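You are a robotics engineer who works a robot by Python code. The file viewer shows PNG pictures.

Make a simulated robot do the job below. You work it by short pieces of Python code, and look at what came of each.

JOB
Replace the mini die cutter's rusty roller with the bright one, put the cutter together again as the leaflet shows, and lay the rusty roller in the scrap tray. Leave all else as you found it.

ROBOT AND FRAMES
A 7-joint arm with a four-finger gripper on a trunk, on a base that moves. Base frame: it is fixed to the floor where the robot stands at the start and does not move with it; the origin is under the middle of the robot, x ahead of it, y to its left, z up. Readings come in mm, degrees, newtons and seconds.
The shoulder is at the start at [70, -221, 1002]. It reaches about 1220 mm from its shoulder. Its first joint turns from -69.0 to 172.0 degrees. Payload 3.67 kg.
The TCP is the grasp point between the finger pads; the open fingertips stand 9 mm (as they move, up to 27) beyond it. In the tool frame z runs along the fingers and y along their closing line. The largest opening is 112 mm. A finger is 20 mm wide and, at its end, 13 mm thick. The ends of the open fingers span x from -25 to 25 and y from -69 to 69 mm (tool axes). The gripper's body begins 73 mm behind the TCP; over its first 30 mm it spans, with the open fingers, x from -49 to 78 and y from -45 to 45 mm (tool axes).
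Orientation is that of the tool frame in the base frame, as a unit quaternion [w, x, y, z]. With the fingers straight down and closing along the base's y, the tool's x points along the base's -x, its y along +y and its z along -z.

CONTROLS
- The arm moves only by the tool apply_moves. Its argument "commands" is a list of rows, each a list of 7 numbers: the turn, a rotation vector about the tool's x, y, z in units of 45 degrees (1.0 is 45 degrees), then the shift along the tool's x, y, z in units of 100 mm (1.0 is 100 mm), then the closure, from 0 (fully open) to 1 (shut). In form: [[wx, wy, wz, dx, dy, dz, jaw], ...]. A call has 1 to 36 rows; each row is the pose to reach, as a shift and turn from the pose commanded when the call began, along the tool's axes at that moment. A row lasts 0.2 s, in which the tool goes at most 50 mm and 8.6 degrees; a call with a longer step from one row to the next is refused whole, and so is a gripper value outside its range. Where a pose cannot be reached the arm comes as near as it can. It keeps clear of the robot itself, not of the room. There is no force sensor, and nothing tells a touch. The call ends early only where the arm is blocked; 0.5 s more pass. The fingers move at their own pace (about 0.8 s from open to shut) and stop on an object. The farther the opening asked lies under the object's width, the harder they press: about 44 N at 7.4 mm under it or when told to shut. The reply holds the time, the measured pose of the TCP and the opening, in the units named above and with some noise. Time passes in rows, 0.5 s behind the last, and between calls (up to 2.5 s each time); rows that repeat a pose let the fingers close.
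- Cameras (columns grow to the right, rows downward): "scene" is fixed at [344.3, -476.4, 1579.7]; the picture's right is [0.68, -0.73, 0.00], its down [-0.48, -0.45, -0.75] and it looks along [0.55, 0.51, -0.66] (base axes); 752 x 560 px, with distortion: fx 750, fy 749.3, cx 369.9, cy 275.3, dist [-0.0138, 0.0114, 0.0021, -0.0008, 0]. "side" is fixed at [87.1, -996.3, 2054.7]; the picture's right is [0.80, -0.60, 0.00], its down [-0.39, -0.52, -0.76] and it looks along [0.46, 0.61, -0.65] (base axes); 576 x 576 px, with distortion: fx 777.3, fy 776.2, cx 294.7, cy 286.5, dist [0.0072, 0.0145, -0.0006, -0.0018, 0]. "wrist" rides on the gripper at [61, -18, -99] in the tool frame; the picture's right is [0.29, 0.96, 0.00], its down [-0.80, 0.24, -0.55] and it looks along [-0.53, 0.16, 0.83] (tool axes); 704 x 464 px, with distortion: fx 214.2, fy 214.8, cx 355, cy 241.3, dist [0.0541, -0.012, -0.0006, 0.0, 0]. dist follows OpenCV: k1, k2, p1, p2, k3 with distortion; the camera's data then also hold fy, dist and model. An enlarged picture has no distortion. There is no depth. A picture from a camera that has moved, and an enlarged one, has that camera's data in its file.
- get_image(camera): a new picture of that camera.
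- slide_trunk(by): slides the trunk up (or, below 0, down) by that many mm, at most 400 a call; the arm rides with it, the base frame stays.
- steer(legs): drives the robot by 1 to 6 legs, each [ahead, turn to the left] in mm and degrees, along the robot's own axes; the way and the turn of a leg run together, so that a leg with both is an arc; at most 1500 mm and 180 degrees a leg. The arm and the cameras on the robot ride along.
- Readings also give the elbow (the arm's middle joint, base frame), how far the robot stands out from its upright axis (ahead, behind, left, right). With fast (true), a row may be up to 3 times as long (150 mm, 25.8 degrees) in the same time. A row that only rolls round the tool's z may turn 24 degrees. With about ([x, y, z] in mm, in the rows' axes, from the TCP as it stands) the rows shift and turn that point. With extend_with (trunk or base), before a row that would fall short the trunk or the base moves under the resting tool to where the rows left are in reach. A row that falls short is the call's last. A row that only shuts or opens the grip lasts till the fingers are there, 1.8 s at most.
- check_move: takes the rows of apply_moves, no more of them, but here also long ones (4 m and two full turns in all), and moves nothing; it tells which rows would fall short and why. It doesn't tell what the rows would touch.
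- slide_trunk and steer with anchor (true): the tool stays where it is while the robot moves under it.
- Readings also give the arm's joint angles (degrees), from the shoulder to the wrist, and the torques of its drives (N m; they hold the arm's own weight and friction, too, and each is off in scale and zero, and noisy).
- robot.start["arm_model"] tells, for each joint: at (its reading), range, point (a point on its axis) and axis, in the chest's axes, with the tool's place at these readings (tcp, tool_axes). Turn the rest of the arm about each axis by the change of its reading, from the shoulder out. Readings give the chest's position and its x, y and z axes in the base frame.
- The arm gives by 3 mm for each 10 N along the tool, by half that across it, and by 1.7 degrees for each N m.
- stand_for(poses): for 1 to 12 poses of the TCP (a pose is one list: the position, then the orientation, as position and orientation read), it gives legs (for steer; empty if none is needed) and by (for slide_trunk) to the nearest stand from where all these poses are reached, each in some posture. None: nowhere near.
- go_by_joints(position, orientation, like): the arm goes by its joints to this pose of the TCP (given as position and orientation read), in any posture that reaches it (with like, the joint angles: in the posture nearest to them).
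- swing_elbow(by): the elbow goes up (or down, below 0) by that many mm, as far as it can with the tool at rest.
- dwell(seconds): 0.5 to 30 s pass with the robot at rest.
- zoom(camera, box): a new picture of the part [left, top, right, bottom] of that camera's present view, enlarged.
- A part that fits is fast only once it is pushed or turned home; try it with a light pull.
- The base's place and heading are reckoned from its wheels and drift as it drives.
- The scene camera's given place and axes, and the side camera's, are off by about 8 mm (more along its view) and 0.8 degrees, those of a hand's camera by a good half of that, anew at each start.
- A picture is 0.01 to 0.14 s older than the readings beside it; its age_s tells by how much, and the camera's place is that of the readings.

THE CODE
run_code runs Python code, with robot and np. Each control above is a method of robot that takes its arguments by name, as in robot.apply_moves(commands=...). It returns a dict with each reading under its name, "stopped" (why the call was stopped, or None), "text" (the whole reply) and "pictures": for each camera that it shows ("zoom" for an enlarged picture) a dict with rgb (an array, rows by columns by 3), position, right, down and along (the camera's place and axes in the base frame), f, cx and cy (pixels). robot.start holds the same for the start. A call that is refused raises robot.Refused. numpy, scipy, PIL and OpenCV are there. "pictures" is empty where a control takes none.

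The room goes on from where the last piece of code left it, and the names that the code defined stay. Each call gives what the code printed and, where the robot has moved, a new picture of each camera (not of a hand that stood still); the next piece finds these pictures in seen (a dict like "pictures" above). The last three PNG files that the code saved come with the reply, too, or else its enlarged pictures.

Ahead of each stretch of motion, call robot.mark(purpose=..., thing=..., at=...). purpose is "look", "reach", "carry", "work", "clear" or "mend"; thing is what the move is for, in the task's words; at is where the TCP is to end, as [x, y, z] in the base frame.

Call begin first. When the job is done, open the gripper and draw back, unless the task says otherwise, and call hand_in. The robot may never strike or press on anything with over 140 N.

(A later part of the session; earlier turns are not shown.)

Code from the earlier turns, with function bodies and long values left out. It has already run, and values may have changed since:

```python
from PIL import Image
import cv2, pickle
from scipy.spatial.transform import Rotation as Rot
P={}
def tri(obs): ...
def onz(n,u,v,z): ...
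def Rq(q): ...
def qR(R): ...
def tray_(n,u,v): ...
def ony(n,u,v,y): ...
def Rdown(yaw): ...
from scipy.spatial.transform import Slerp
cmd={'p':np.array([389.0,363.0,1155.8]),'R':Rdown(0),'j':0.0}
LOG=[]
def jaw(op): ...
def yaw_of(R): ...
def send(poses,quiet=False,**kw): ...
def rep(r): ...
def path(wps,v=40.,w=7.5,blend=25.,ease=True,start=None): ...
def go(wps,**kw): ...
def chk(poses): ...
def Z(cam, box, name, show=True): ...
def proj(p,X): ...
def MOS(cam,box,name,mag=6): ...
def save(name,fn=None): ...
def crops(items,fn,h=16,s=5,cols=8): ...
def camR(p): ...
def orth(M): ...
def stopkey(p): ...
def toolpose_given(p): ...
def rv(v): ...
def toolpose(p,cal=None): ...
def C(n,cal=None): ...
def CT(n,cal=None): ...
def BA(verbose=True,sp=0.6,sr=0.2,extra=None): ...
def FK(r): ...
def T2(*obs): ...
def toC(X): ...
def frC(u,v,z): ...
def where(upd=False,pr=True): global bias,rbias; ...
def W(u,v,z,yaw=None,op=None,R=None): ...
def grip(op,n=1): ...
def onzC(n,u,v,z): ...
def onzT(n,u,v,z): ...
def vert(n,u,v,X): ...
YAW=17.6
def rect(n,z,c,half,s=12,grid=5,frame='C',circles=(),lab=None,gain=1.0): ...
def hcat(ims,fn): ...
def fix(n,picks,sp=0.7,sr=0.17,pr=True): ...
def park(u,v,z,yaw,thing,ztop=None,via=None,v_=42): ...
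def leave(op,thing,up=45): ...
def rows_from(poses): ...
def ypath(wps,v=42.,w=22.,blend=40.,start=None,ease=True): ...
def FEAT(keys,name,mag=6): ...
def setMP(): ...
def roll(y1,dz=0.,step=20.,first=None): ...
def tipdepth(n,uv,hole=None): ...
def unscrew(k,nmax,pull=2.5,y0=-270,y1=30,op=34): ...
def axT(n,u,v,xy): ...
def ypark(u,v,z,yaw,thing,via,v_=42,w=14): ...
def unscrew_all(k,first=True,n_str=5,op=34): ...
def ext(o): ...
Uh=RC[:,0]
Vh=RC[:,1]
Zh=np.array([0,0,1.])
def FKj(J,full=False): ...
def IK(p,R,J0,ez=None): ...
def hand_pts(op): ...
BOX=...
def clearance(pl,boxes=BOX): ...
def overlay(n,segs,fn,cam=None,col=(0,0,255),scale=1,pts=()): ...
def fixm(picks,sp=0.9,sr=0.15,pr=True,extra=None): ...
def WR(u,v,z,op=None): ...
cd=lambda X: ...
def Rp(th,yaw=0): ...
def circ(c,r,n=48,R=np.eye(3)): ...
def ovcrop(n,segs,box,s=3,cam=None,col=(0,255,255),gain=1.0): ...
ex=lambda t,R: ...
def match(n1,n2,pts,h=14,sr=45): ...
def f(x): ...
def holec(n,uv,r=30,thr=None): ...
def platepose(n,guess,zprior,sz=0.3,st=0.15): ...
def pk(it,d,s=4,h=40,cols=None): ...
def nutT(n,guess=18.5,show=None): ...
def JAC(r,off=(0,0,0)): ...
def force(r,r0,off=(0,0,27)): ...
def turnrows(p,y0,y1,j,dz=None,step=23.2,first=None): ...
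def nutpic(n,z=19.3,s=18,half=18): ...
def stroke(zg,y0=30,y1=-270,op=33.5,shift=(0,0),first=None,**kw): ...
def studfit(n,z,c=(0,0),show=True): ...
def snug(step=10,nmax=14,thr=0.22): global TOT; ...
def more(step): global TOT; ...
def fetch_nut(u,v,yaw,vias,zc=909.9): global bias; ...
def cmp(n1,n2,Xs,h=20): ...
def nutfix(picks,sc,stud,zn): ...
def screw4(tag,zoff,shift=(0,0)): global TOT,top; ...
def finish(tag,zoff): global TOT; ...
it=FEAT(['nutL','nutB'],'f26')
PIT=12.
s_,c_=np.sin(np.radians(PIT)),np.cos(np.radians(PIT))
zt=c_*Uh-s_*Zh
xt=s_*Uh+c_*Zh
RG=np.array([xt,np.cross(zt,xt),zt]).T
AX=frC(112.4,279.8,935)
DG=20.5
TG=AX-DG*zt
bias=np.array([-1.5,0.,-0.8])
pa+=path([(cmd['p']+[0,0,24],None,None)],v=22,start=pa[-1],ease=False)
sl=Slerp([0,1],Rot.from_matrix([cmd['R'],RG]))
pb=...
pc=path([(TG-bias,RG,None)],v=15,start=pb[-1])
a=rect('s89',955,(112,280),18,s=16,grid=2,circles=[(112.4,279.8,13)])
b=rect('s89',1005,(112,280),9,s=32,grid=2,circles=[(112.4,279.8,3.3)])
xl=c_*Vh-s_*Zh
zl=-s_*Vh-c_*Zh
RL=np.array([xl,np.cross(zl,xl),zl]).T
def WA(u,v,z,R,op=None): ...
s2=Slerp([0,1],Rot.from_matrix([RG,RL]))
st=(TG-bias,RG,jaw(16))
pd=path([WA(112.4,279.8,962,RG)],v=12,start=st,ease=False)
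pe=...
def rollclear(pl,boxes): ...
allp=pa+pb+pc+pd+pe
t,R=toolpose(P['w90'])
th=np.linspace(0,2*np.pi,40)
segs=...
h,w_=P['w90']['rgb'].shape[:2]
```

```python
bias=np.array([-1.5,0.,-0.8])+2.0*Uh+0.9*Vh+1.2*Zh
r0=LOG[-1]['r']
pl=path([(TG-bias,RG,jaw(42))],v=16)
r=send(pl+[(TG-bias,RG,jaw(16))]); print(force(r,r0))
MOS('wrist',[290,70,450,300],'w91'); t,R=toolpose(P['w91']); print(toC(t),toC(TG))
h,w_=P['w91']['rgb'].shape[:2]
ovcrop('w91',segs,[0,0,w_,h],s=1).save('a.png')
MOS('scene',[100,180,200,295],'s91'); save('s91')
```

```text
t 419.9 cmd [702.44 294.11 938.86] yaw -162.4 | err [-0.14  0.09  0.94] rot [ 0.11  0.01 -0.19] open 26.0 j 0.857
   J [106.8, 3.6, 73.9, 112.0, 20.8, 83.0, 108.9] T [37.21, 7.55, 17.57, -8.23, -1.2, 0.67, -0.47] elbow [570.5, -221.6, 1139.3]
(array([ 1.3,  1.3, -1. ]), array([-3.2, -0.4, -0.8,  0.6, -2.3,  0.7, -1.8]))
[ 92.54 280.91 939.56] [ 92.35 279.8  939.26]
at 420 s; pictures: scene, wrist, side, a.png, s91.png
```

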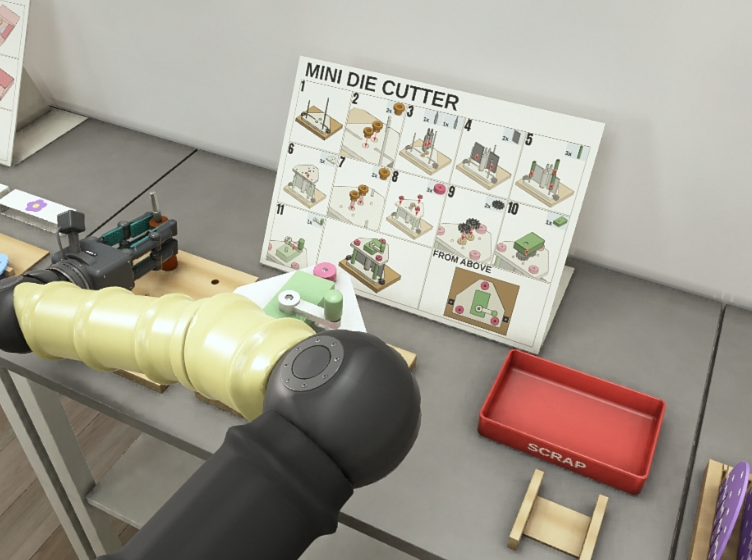

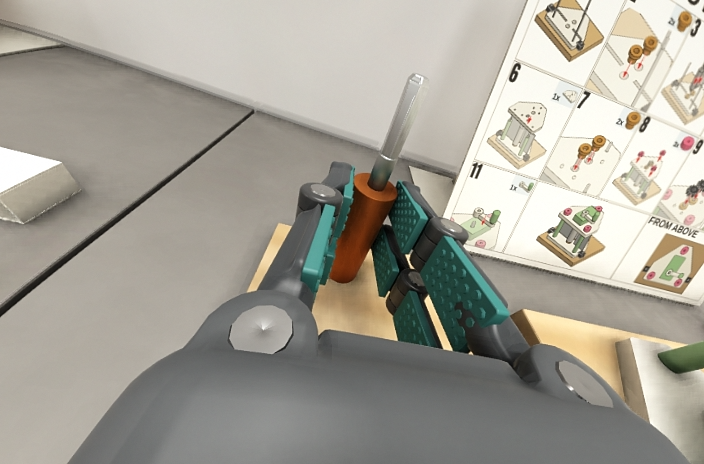

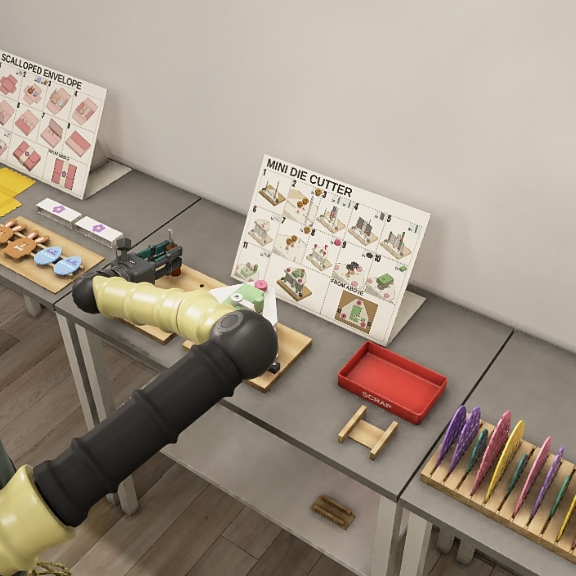

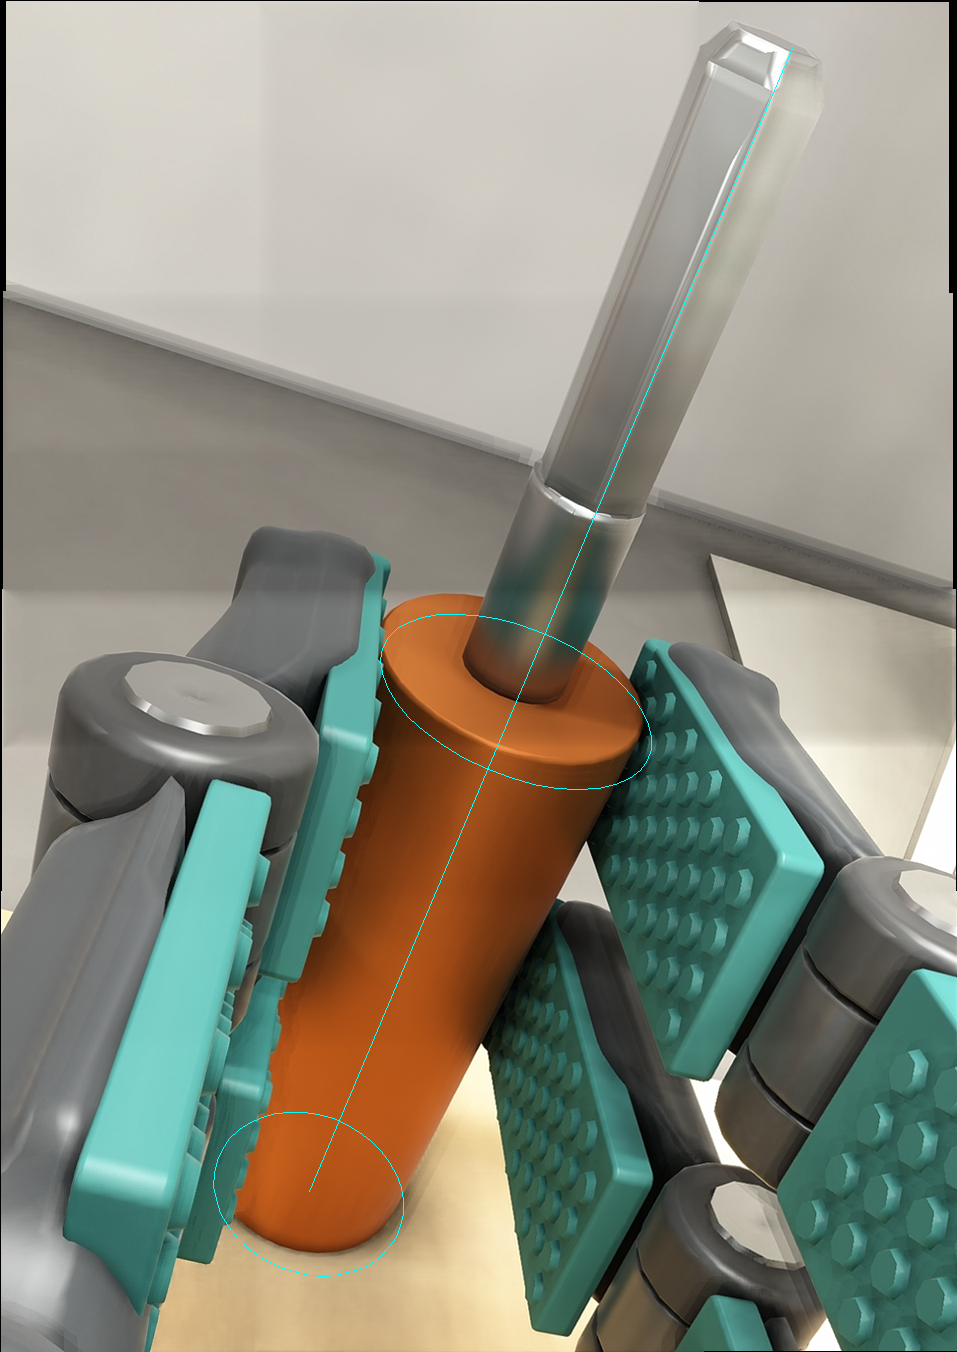

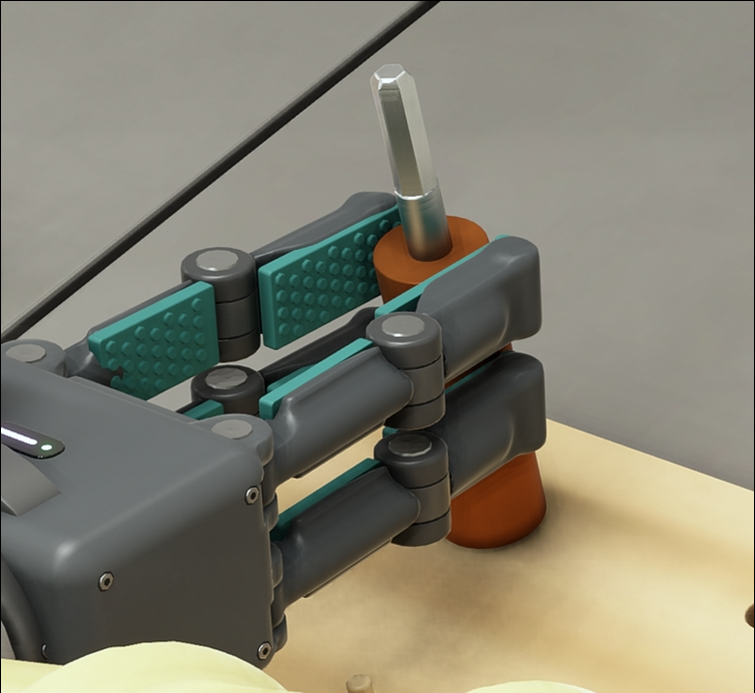

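```python
t,R=fixm([(frC(112.2,280,955),'w91',513,679,2),(frC(112.2,280,1004.5),'w91',765,45,5),(frC(112.2,280,875.4),'w91',312,1171,5)],sp=2)
ax0=R.T@(frC(112.2,280,935)-t); axd=R.T@Zh; print('axis point in tool',ax0,'dir',axd)
robot.mark(purpose='carry',thing='rusty roller',at=[float(x) for x in frC(103.5,-310,876)-RL[:,2]*DG])
r=send(path([(cmd['p']+[0,0,28],None,None)],v=10,ease=False)); print(force(r,LOG[-2]['r']))
MOS('wrist',[290,70,450,300],'w92')
print(match('w91','w92',[(765,70),(590,505),(520,690)],h=30))
MOS('scene',[100,165,200,295],'s92'); save('s92')
```

```text
fix corr [-2.78 -1.37  0.22  0.09  0.02 -0.  ] res [-0.5 -0.1  1.3  0.2 -0.5  0.2] 
   tool C [ 89.48 280.44 939.78] rot dev C [ 0.14 -0.14 -0.21] dev [-2.8   1.21  0.92]
axis point in tool [-0.01  0.37 23.22] dir [ 0.98 -0.   -0.21]
t 421.0 cmd [702.44 294.11 966.86] yaw -162.4 | err [ 0.16 -0.31 -0.76] rot [-0.    0.16 -0.26] open 26.0 j 0.857
   J [108.4, 4.2, 75.7, 112.1, 23.1, 82.6, 107.3] T [38.86, 6.99, 19.88, -10.13, -2.15, 0.47, -0.49] elbow [566.1, -223.2, 1155.9]
(array([-3.1, -2.1, -3. ]), array([ 0.9,  1. , -1.1,  1. , -0.5, -0.6,  0.4]))
[[765.1   70.44   0.97]
 [590.76 505.98   0.99]
 [518.92 690.12   0.99]]
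at 421 s; pictures: scene, wrist, side, s92.png
```

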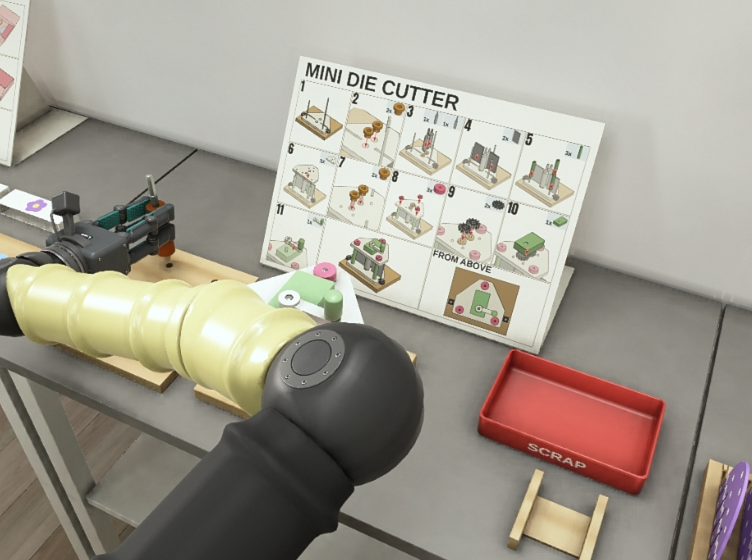

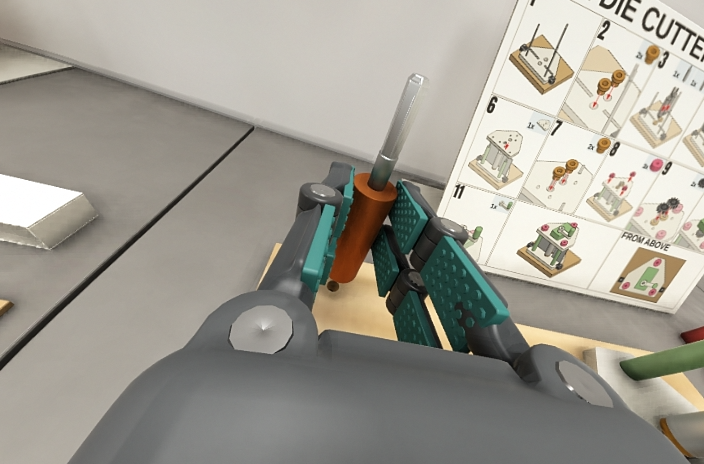

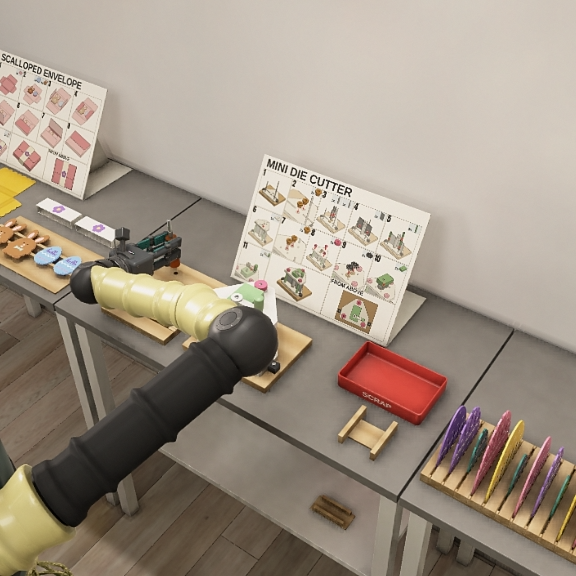

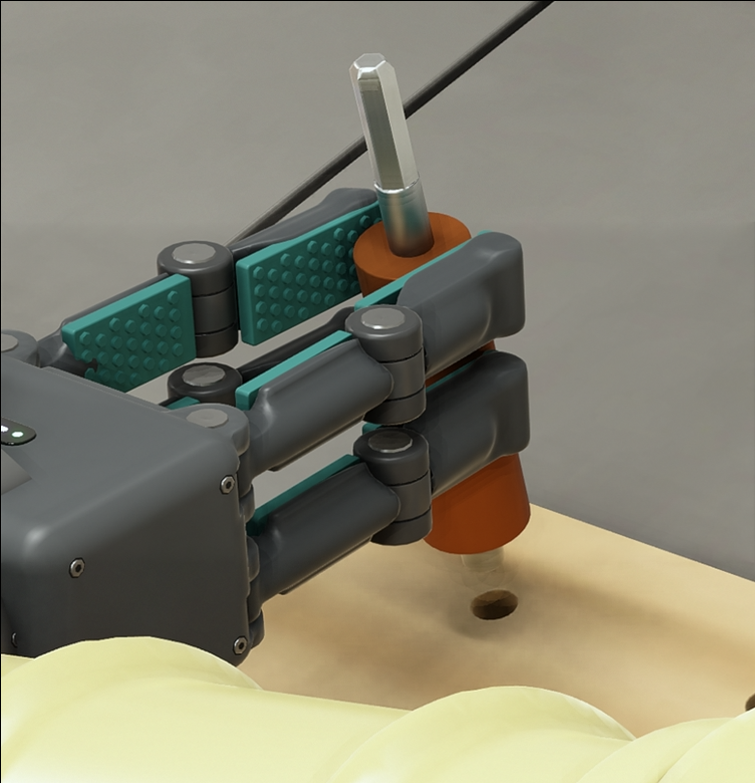

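```python
DG=23.2; bias=np.array([-1.5,0.,-1.2])
pe=path([WA(100,265,1040,s2(0.08).as_matrix()),WA(50,150,1150,s2(0.45).as_matrix()),WA(50,-110,1140,s2(0.9).as_matrix()),WA(98,-290,1040,RL),WA(102,-309,970,RL),WA(102,-309,887,RL)],v=42,w=8,blend=45)
cl=clearance(pe); rc=rollclear(pe,BOX); print(len(pe),cl,rc); t=chk(pe); print(t)
assert 'every row' in t and min(cl[k][0] for k in ('cutter','crank','leaflet'))>20 and min(rc[k][0] for k in ('cutter','crank','leaflet'))>20
r=send(pe)
MOS('wrist',[280,60,460,310],'w93'); 
print(match('w91','w93',[(765,70),(590,505),(520,690)],h=30),P['w93']['cx']-P['w91']['cx'],P['w93']['cy']-P['w91']['cy'])
t,R=toolpose(P['w93']); print([toC(t+R@(ax0+axd*s)) for s in (-73,-60,20,70)])
Z('wrist',[150,0,600,330],'w94')
MOS('side',[330,320,455,430],'d93'); save('d93')
```

```text
24 {'cutter': (100.1, 23), 'shaft': (106.4, 10), 'table': (18.1, 23), 'board': (113.0, 23), 'oldroller': (0.0, 0), 'cover': (119.3, 10), 'crank': (67.5, 10), 'pegs': (62.9, 0), 'rack': (80.9, 0), 'leaflet': (29.0, 22)} {'cutter': (78.2, 6), 'shaft': (79.4, 9), 'table': (14.0, 23), 'board': (124.0, 23), 'cover': (92.0, 9), 'crank': (40.8, 9), 'pegs': (62.4, 0), 'rack': (29.2, 0), 'leaflet': (75.4, 19)}
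every row is in reach
t 426.3 cmd [ 889.85 -258.15  910.89] yaw -72.4 | err [ 1.75 -0.85 -0.09] rot [ 0.34 -0.07 -0.08] open 26.0 j 0.857
   J [110.5, 36.1, 71.0, 79.8, 96.4, 91.0, -66.8] T [46.87, -3.81, 19.48, -10.21, -0.17, 0.12, -0.55] elbow [489.5, -500.4, 1144.6]
[[790.51 149.07   0.25]
 [642.14 566.82   0.42]
 [585.8  752.18   0.74]] 58.54751558479859 55.855451805853704
[array([ 103.26, -380.91,  887.47]), array([ 103.23, -367.91,  887.52]), array([ 103.03, -287.91,  887.81]), array([ 102.91, -237.91,  888.  ])]
at 426 s; pictures: scene, wrist, side, w94.png, d93.png
```

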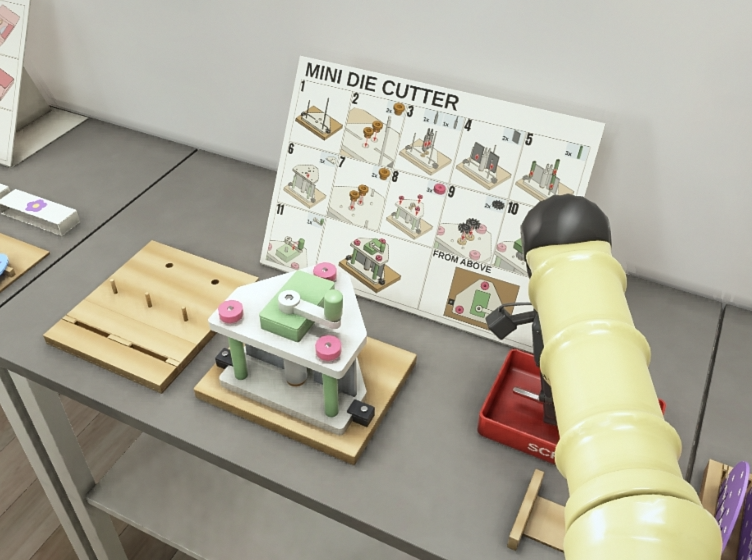

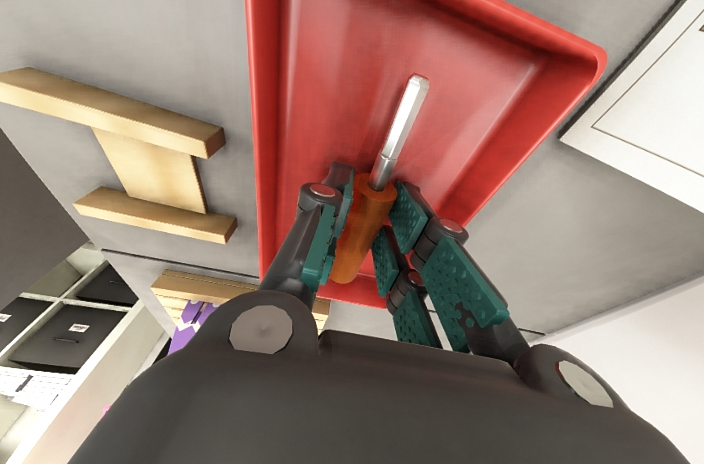

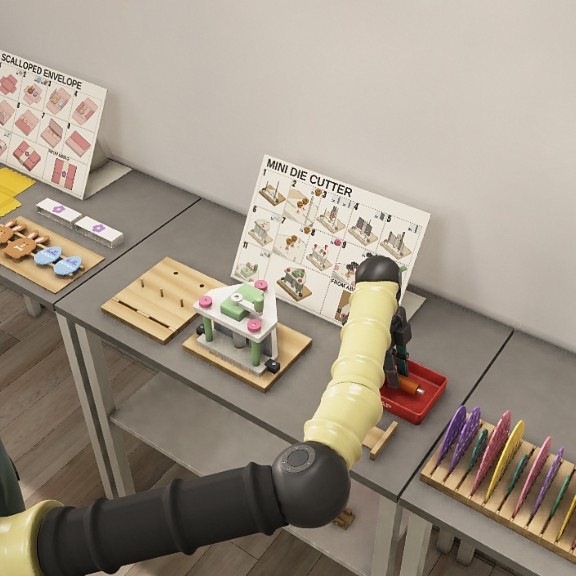

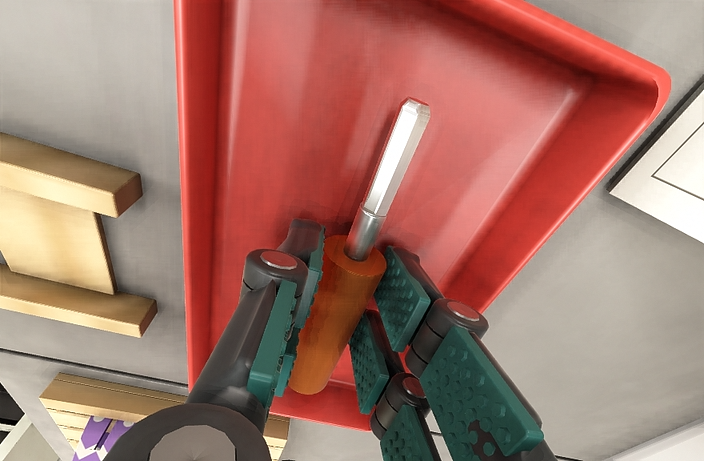

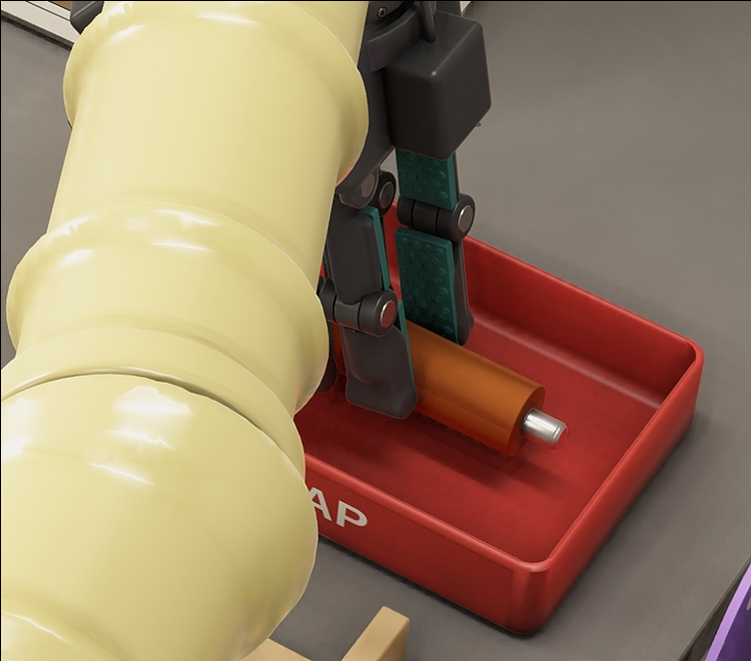

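```python
r0=LOG[-1]['r']
r=send(path([(cmd['p']+[0,0,-12.8],None,None)],v=4.5)); F=force(r,r0); print(F)
for k in range(2):
    if F[0][2]>2.2: break
    r=send(path([(cmd['p']+[0,0,-1.5],None,None)],v=3)); F=force(r,r0); print(F)
MOS('side',[330,320,455,430],'d94'); save('d94')
```

```text
t 427.2 cmd [ 889.85 -258.15  898.09] yaw -72.4 | err [-1.15  0.05  0.31] rot [ 0.12 -0.19 -0.07] open 26.0 j 0.857
   J [110.0, 36.1, 70.6, 80.2, 96.0, 90.4, -66.4] T [44.47, -3.87, 18.27, -9.49, -0.21, -0.08, -0.54] elbow [487.2, -499.6, 1138.6]
(array([-0.7,  0.2,  3. ]), array([ 0.1,  0.1, -0.2, -1.4,  0.8, -0.1, -0.2]))
at 427 s; pictures: scene, wrist, side, d94.png
```

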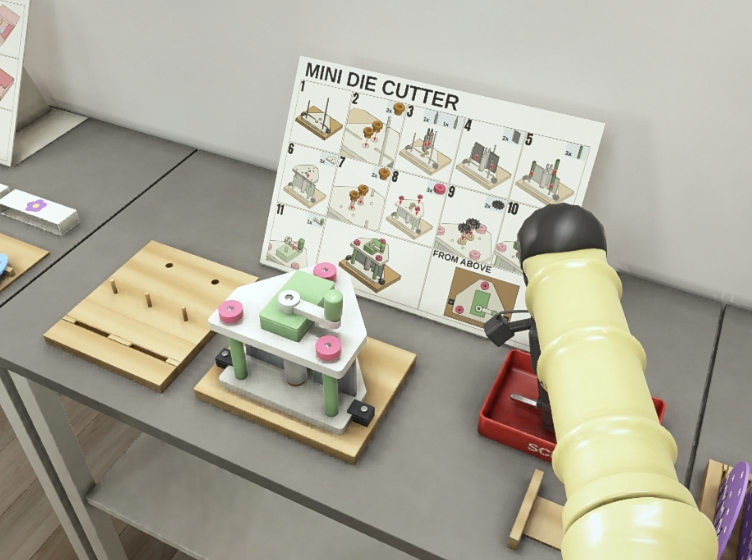

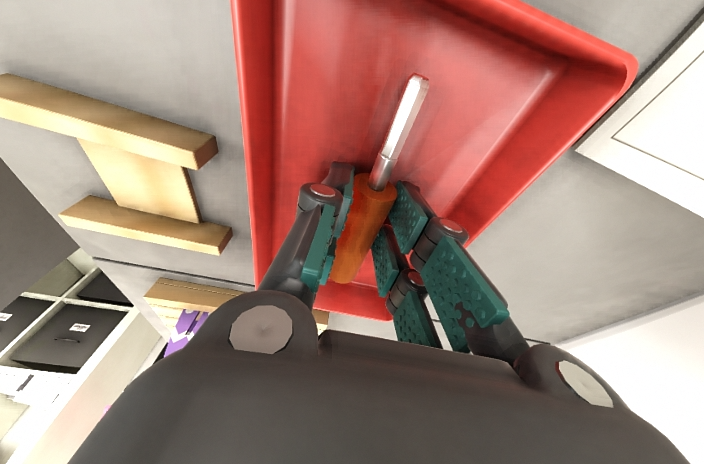

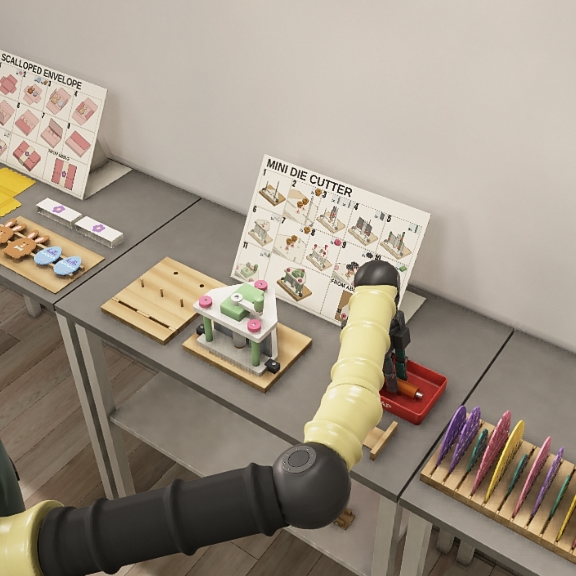

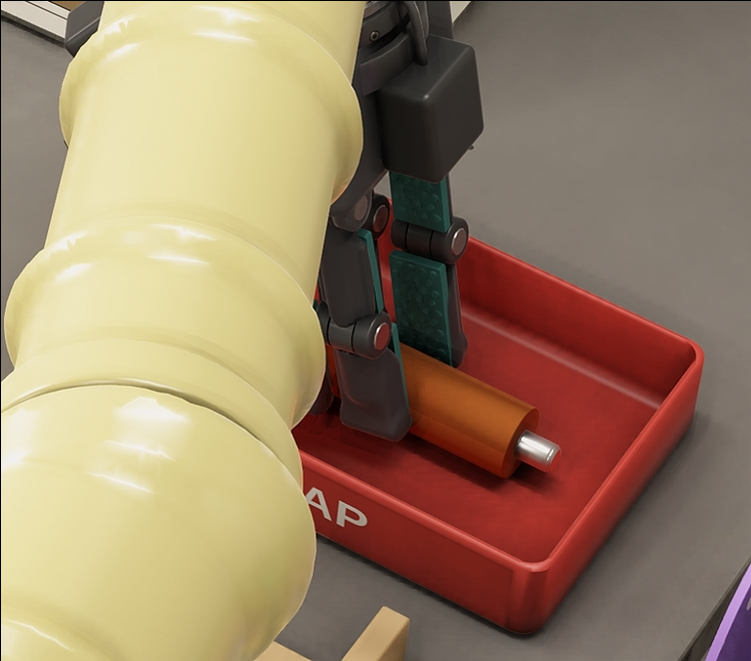

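```python
end=frC(10,-380,1075)
robot.mark(purpose='clear',thing='rusty roller',at=[float(x) for x in end])
pa=grip(40)
pb=path([(cmd['p']+[0,0,55],None,jaw(46)),(end-bias,Rdown(YAW-90),0.0)],v=36,blend=35,start=pa[0])
print(clearance(pb)); t=chk(pa+pb); assert 'every row' in t,t
r=send(pa+pb)
MOS('scene',[190,250,420,465],'s95'); save('s95')
MOS('side',[320,320,455,465],'d95'); save('d95')
Z('wrist',[200,0,700,330],'w95')
```

```text
{'cutter': (100.9, 0), 'shaft': (186.8, 0), 'table': (23.1, 0), 'board': (116.4, 0), 'oldroller': (454.1, 0), 'cover': (159.9, 0), 'crank': (126.5, 0), 'pegs': (388.5, 0), 'rack': (358.6, 0), 'leaflet': (29.0, 0)}
t 429.7 cmd [ 825.08 -358.24 1076.2 ] yaw -72.4 | err [-1.18 -0.16 -1.6 ] rot [-0.04 -0.25  0.22] open 111.9 j 0.000
   J [119.4, 46.6, 77.0, 78.9, 107.8, 102.1, -75.8] T [38.05, -10.98, 17.21, -9.35, 0.3, -0.1, -0.5] elbow [408.6, -576.5, 1183.4]
at 430 s; pictures: scene, wrist, side, s95.png, d95.png, w95.png
```

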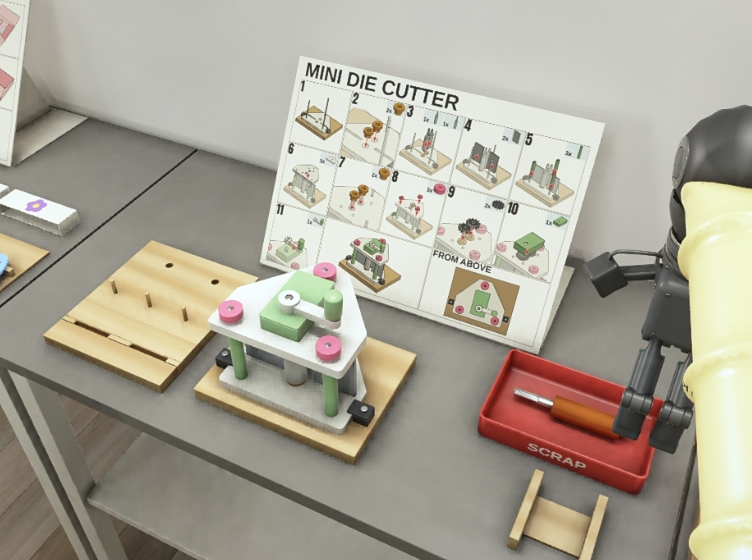

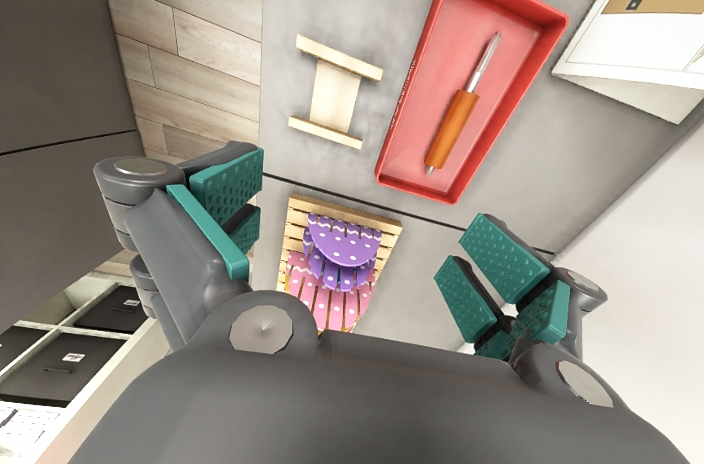

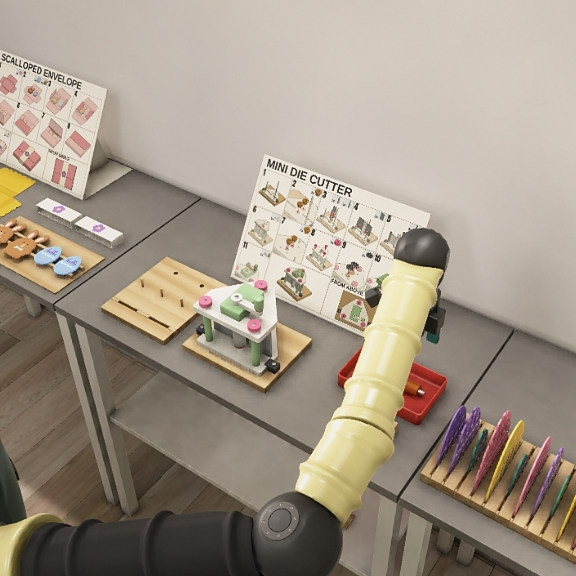

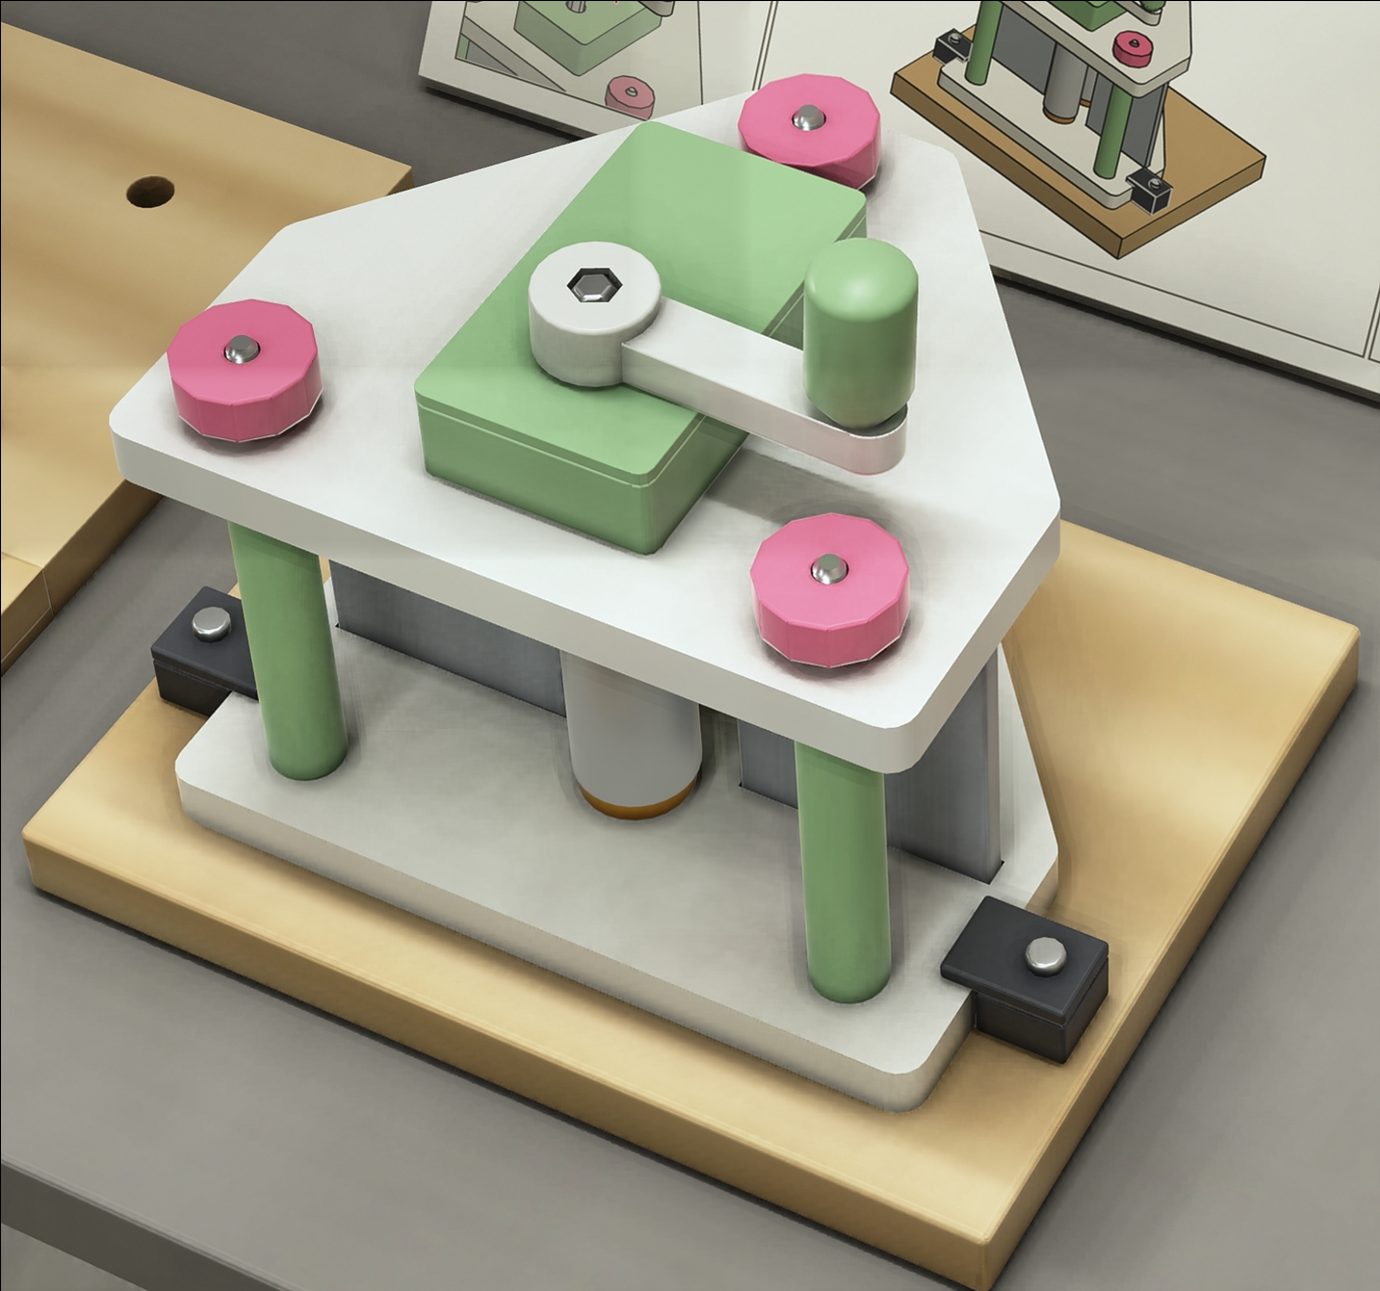

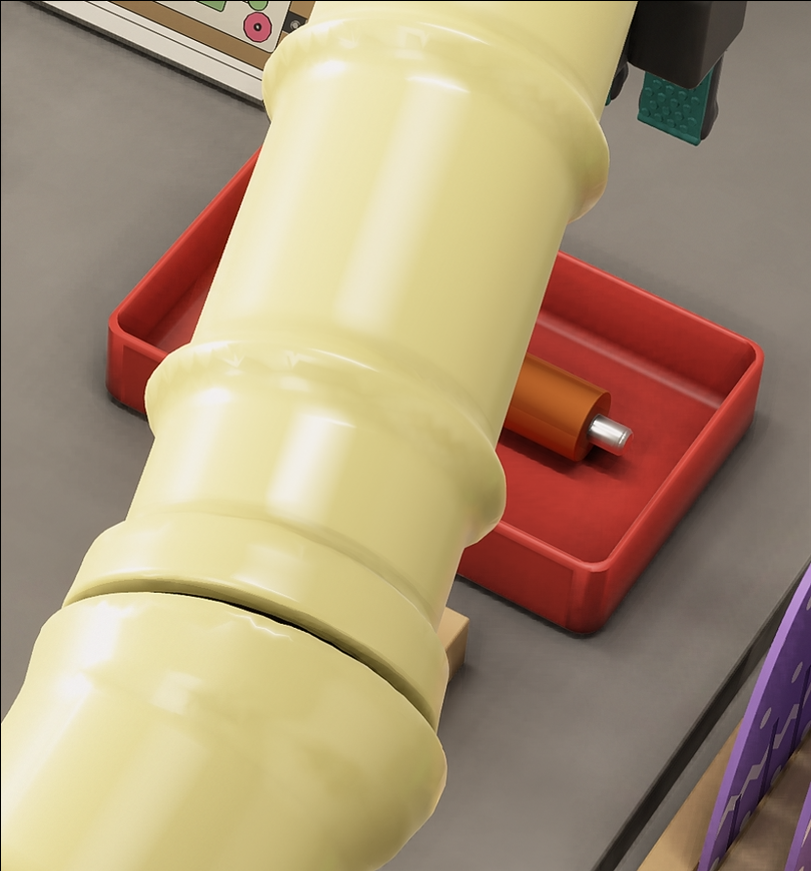

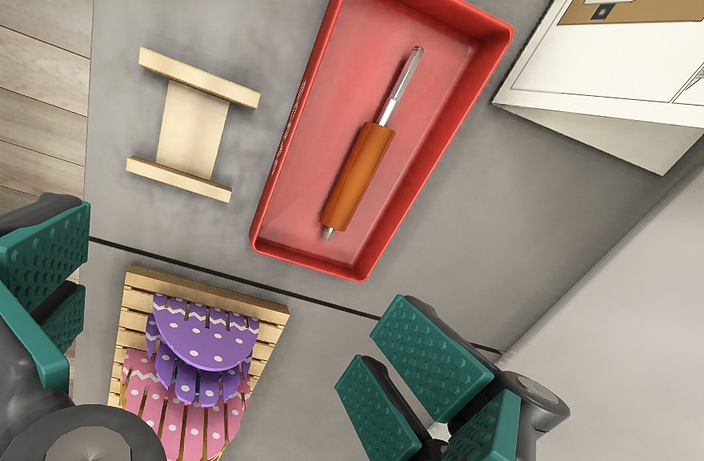

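```python
now=robot.get_image(camera='scene')['pictures']['scene']['rgb']; st=P['scene0']['rgb']
d=np.abs(cv2.GaussianBlur(now,(3,3),0).astype(int)-cv2.GaussianBlur(st,(3,3),0).astype(int)).max(2)
hcat([Image.fromarray(st),Image.fromarray((d*4).clip(0,255).astype(np.uint8)).convert('RGB')],'a.png')
hcat([rect('s95',1023.8,(0,-22),(25,42),s=9),rect('s1',1023.8,(0,-22),(25,42),s=9)],'b.png')
now2=robot.get_image(camera='side')['pictures']['side']['rgb']; st2=P['side0']['rgb']
d=np.abs(cv2.GaussianBlur(now2,(3,3),0).astype(int)-cv2.GaussianBlur(st2,(3,3),0).astype(int)).max(2)
hcat([Image.fromarray(st2),Image.fromarray((d*4).clip(0,255).astype(np.uint8)).convert('RGB')],'c.png')
```

```text
at 430 s; pictures: a.png, b.png, c.png
```

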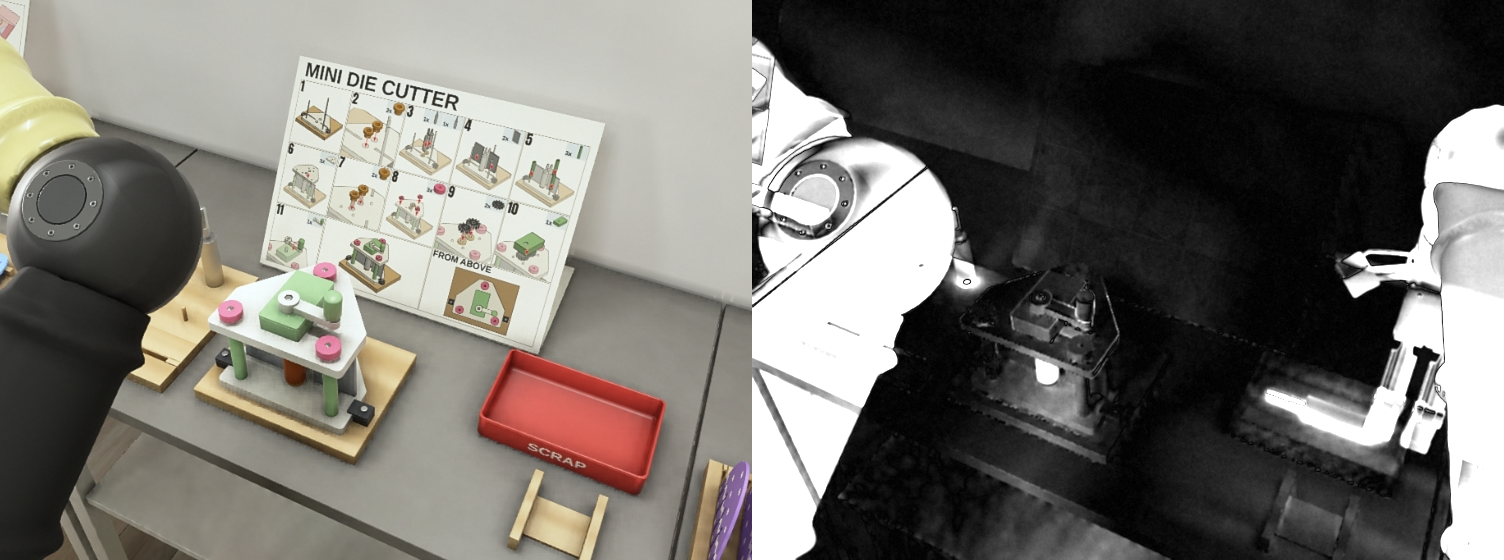

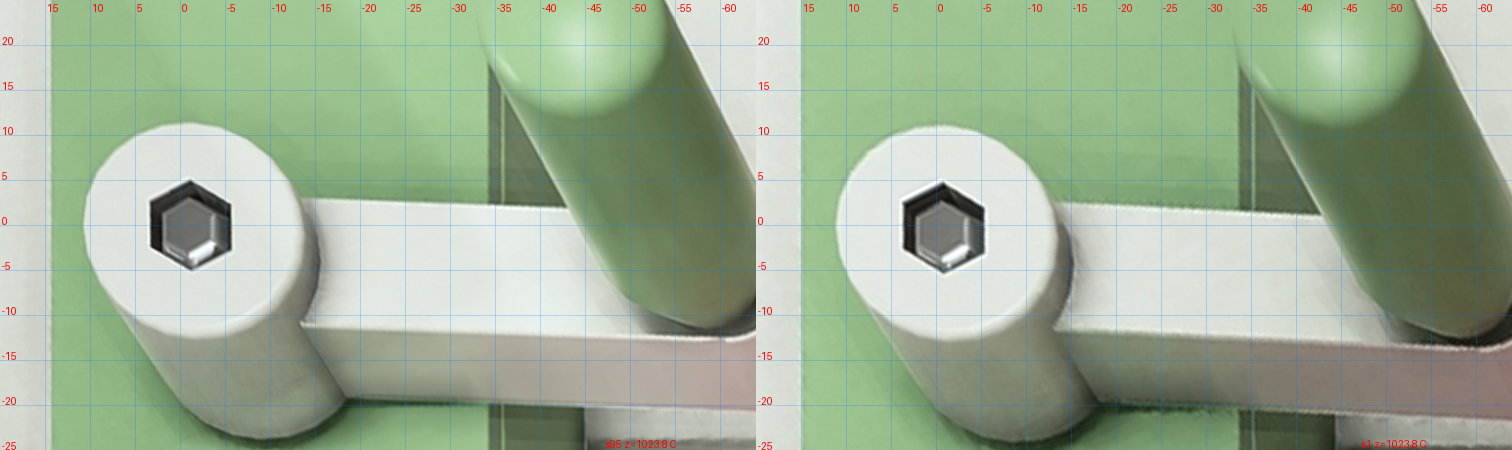

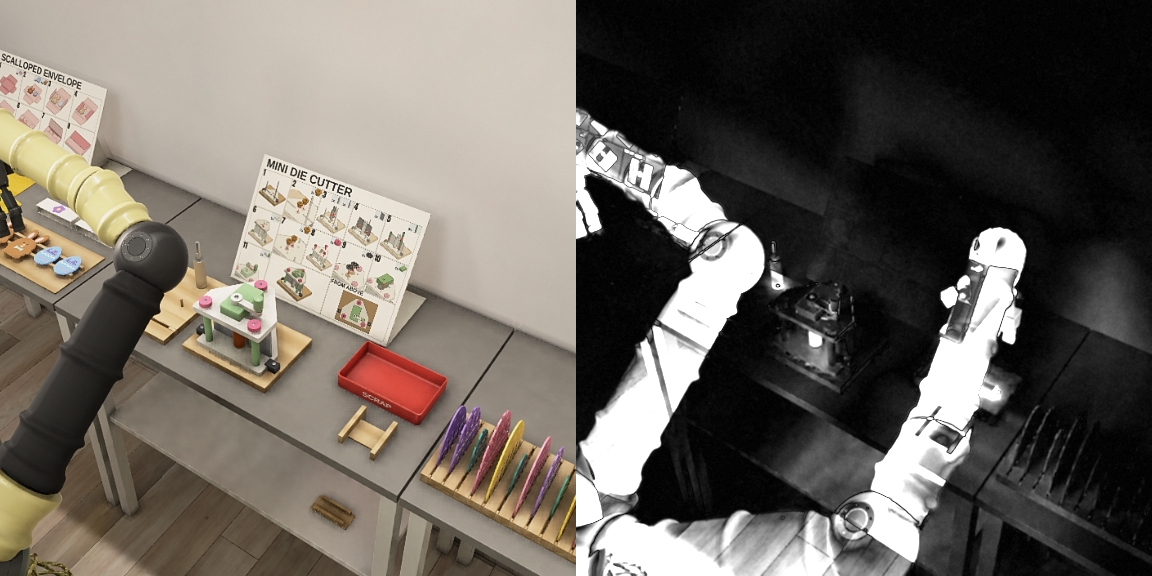

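Request:
hand_in()

```text
Handed in.
```

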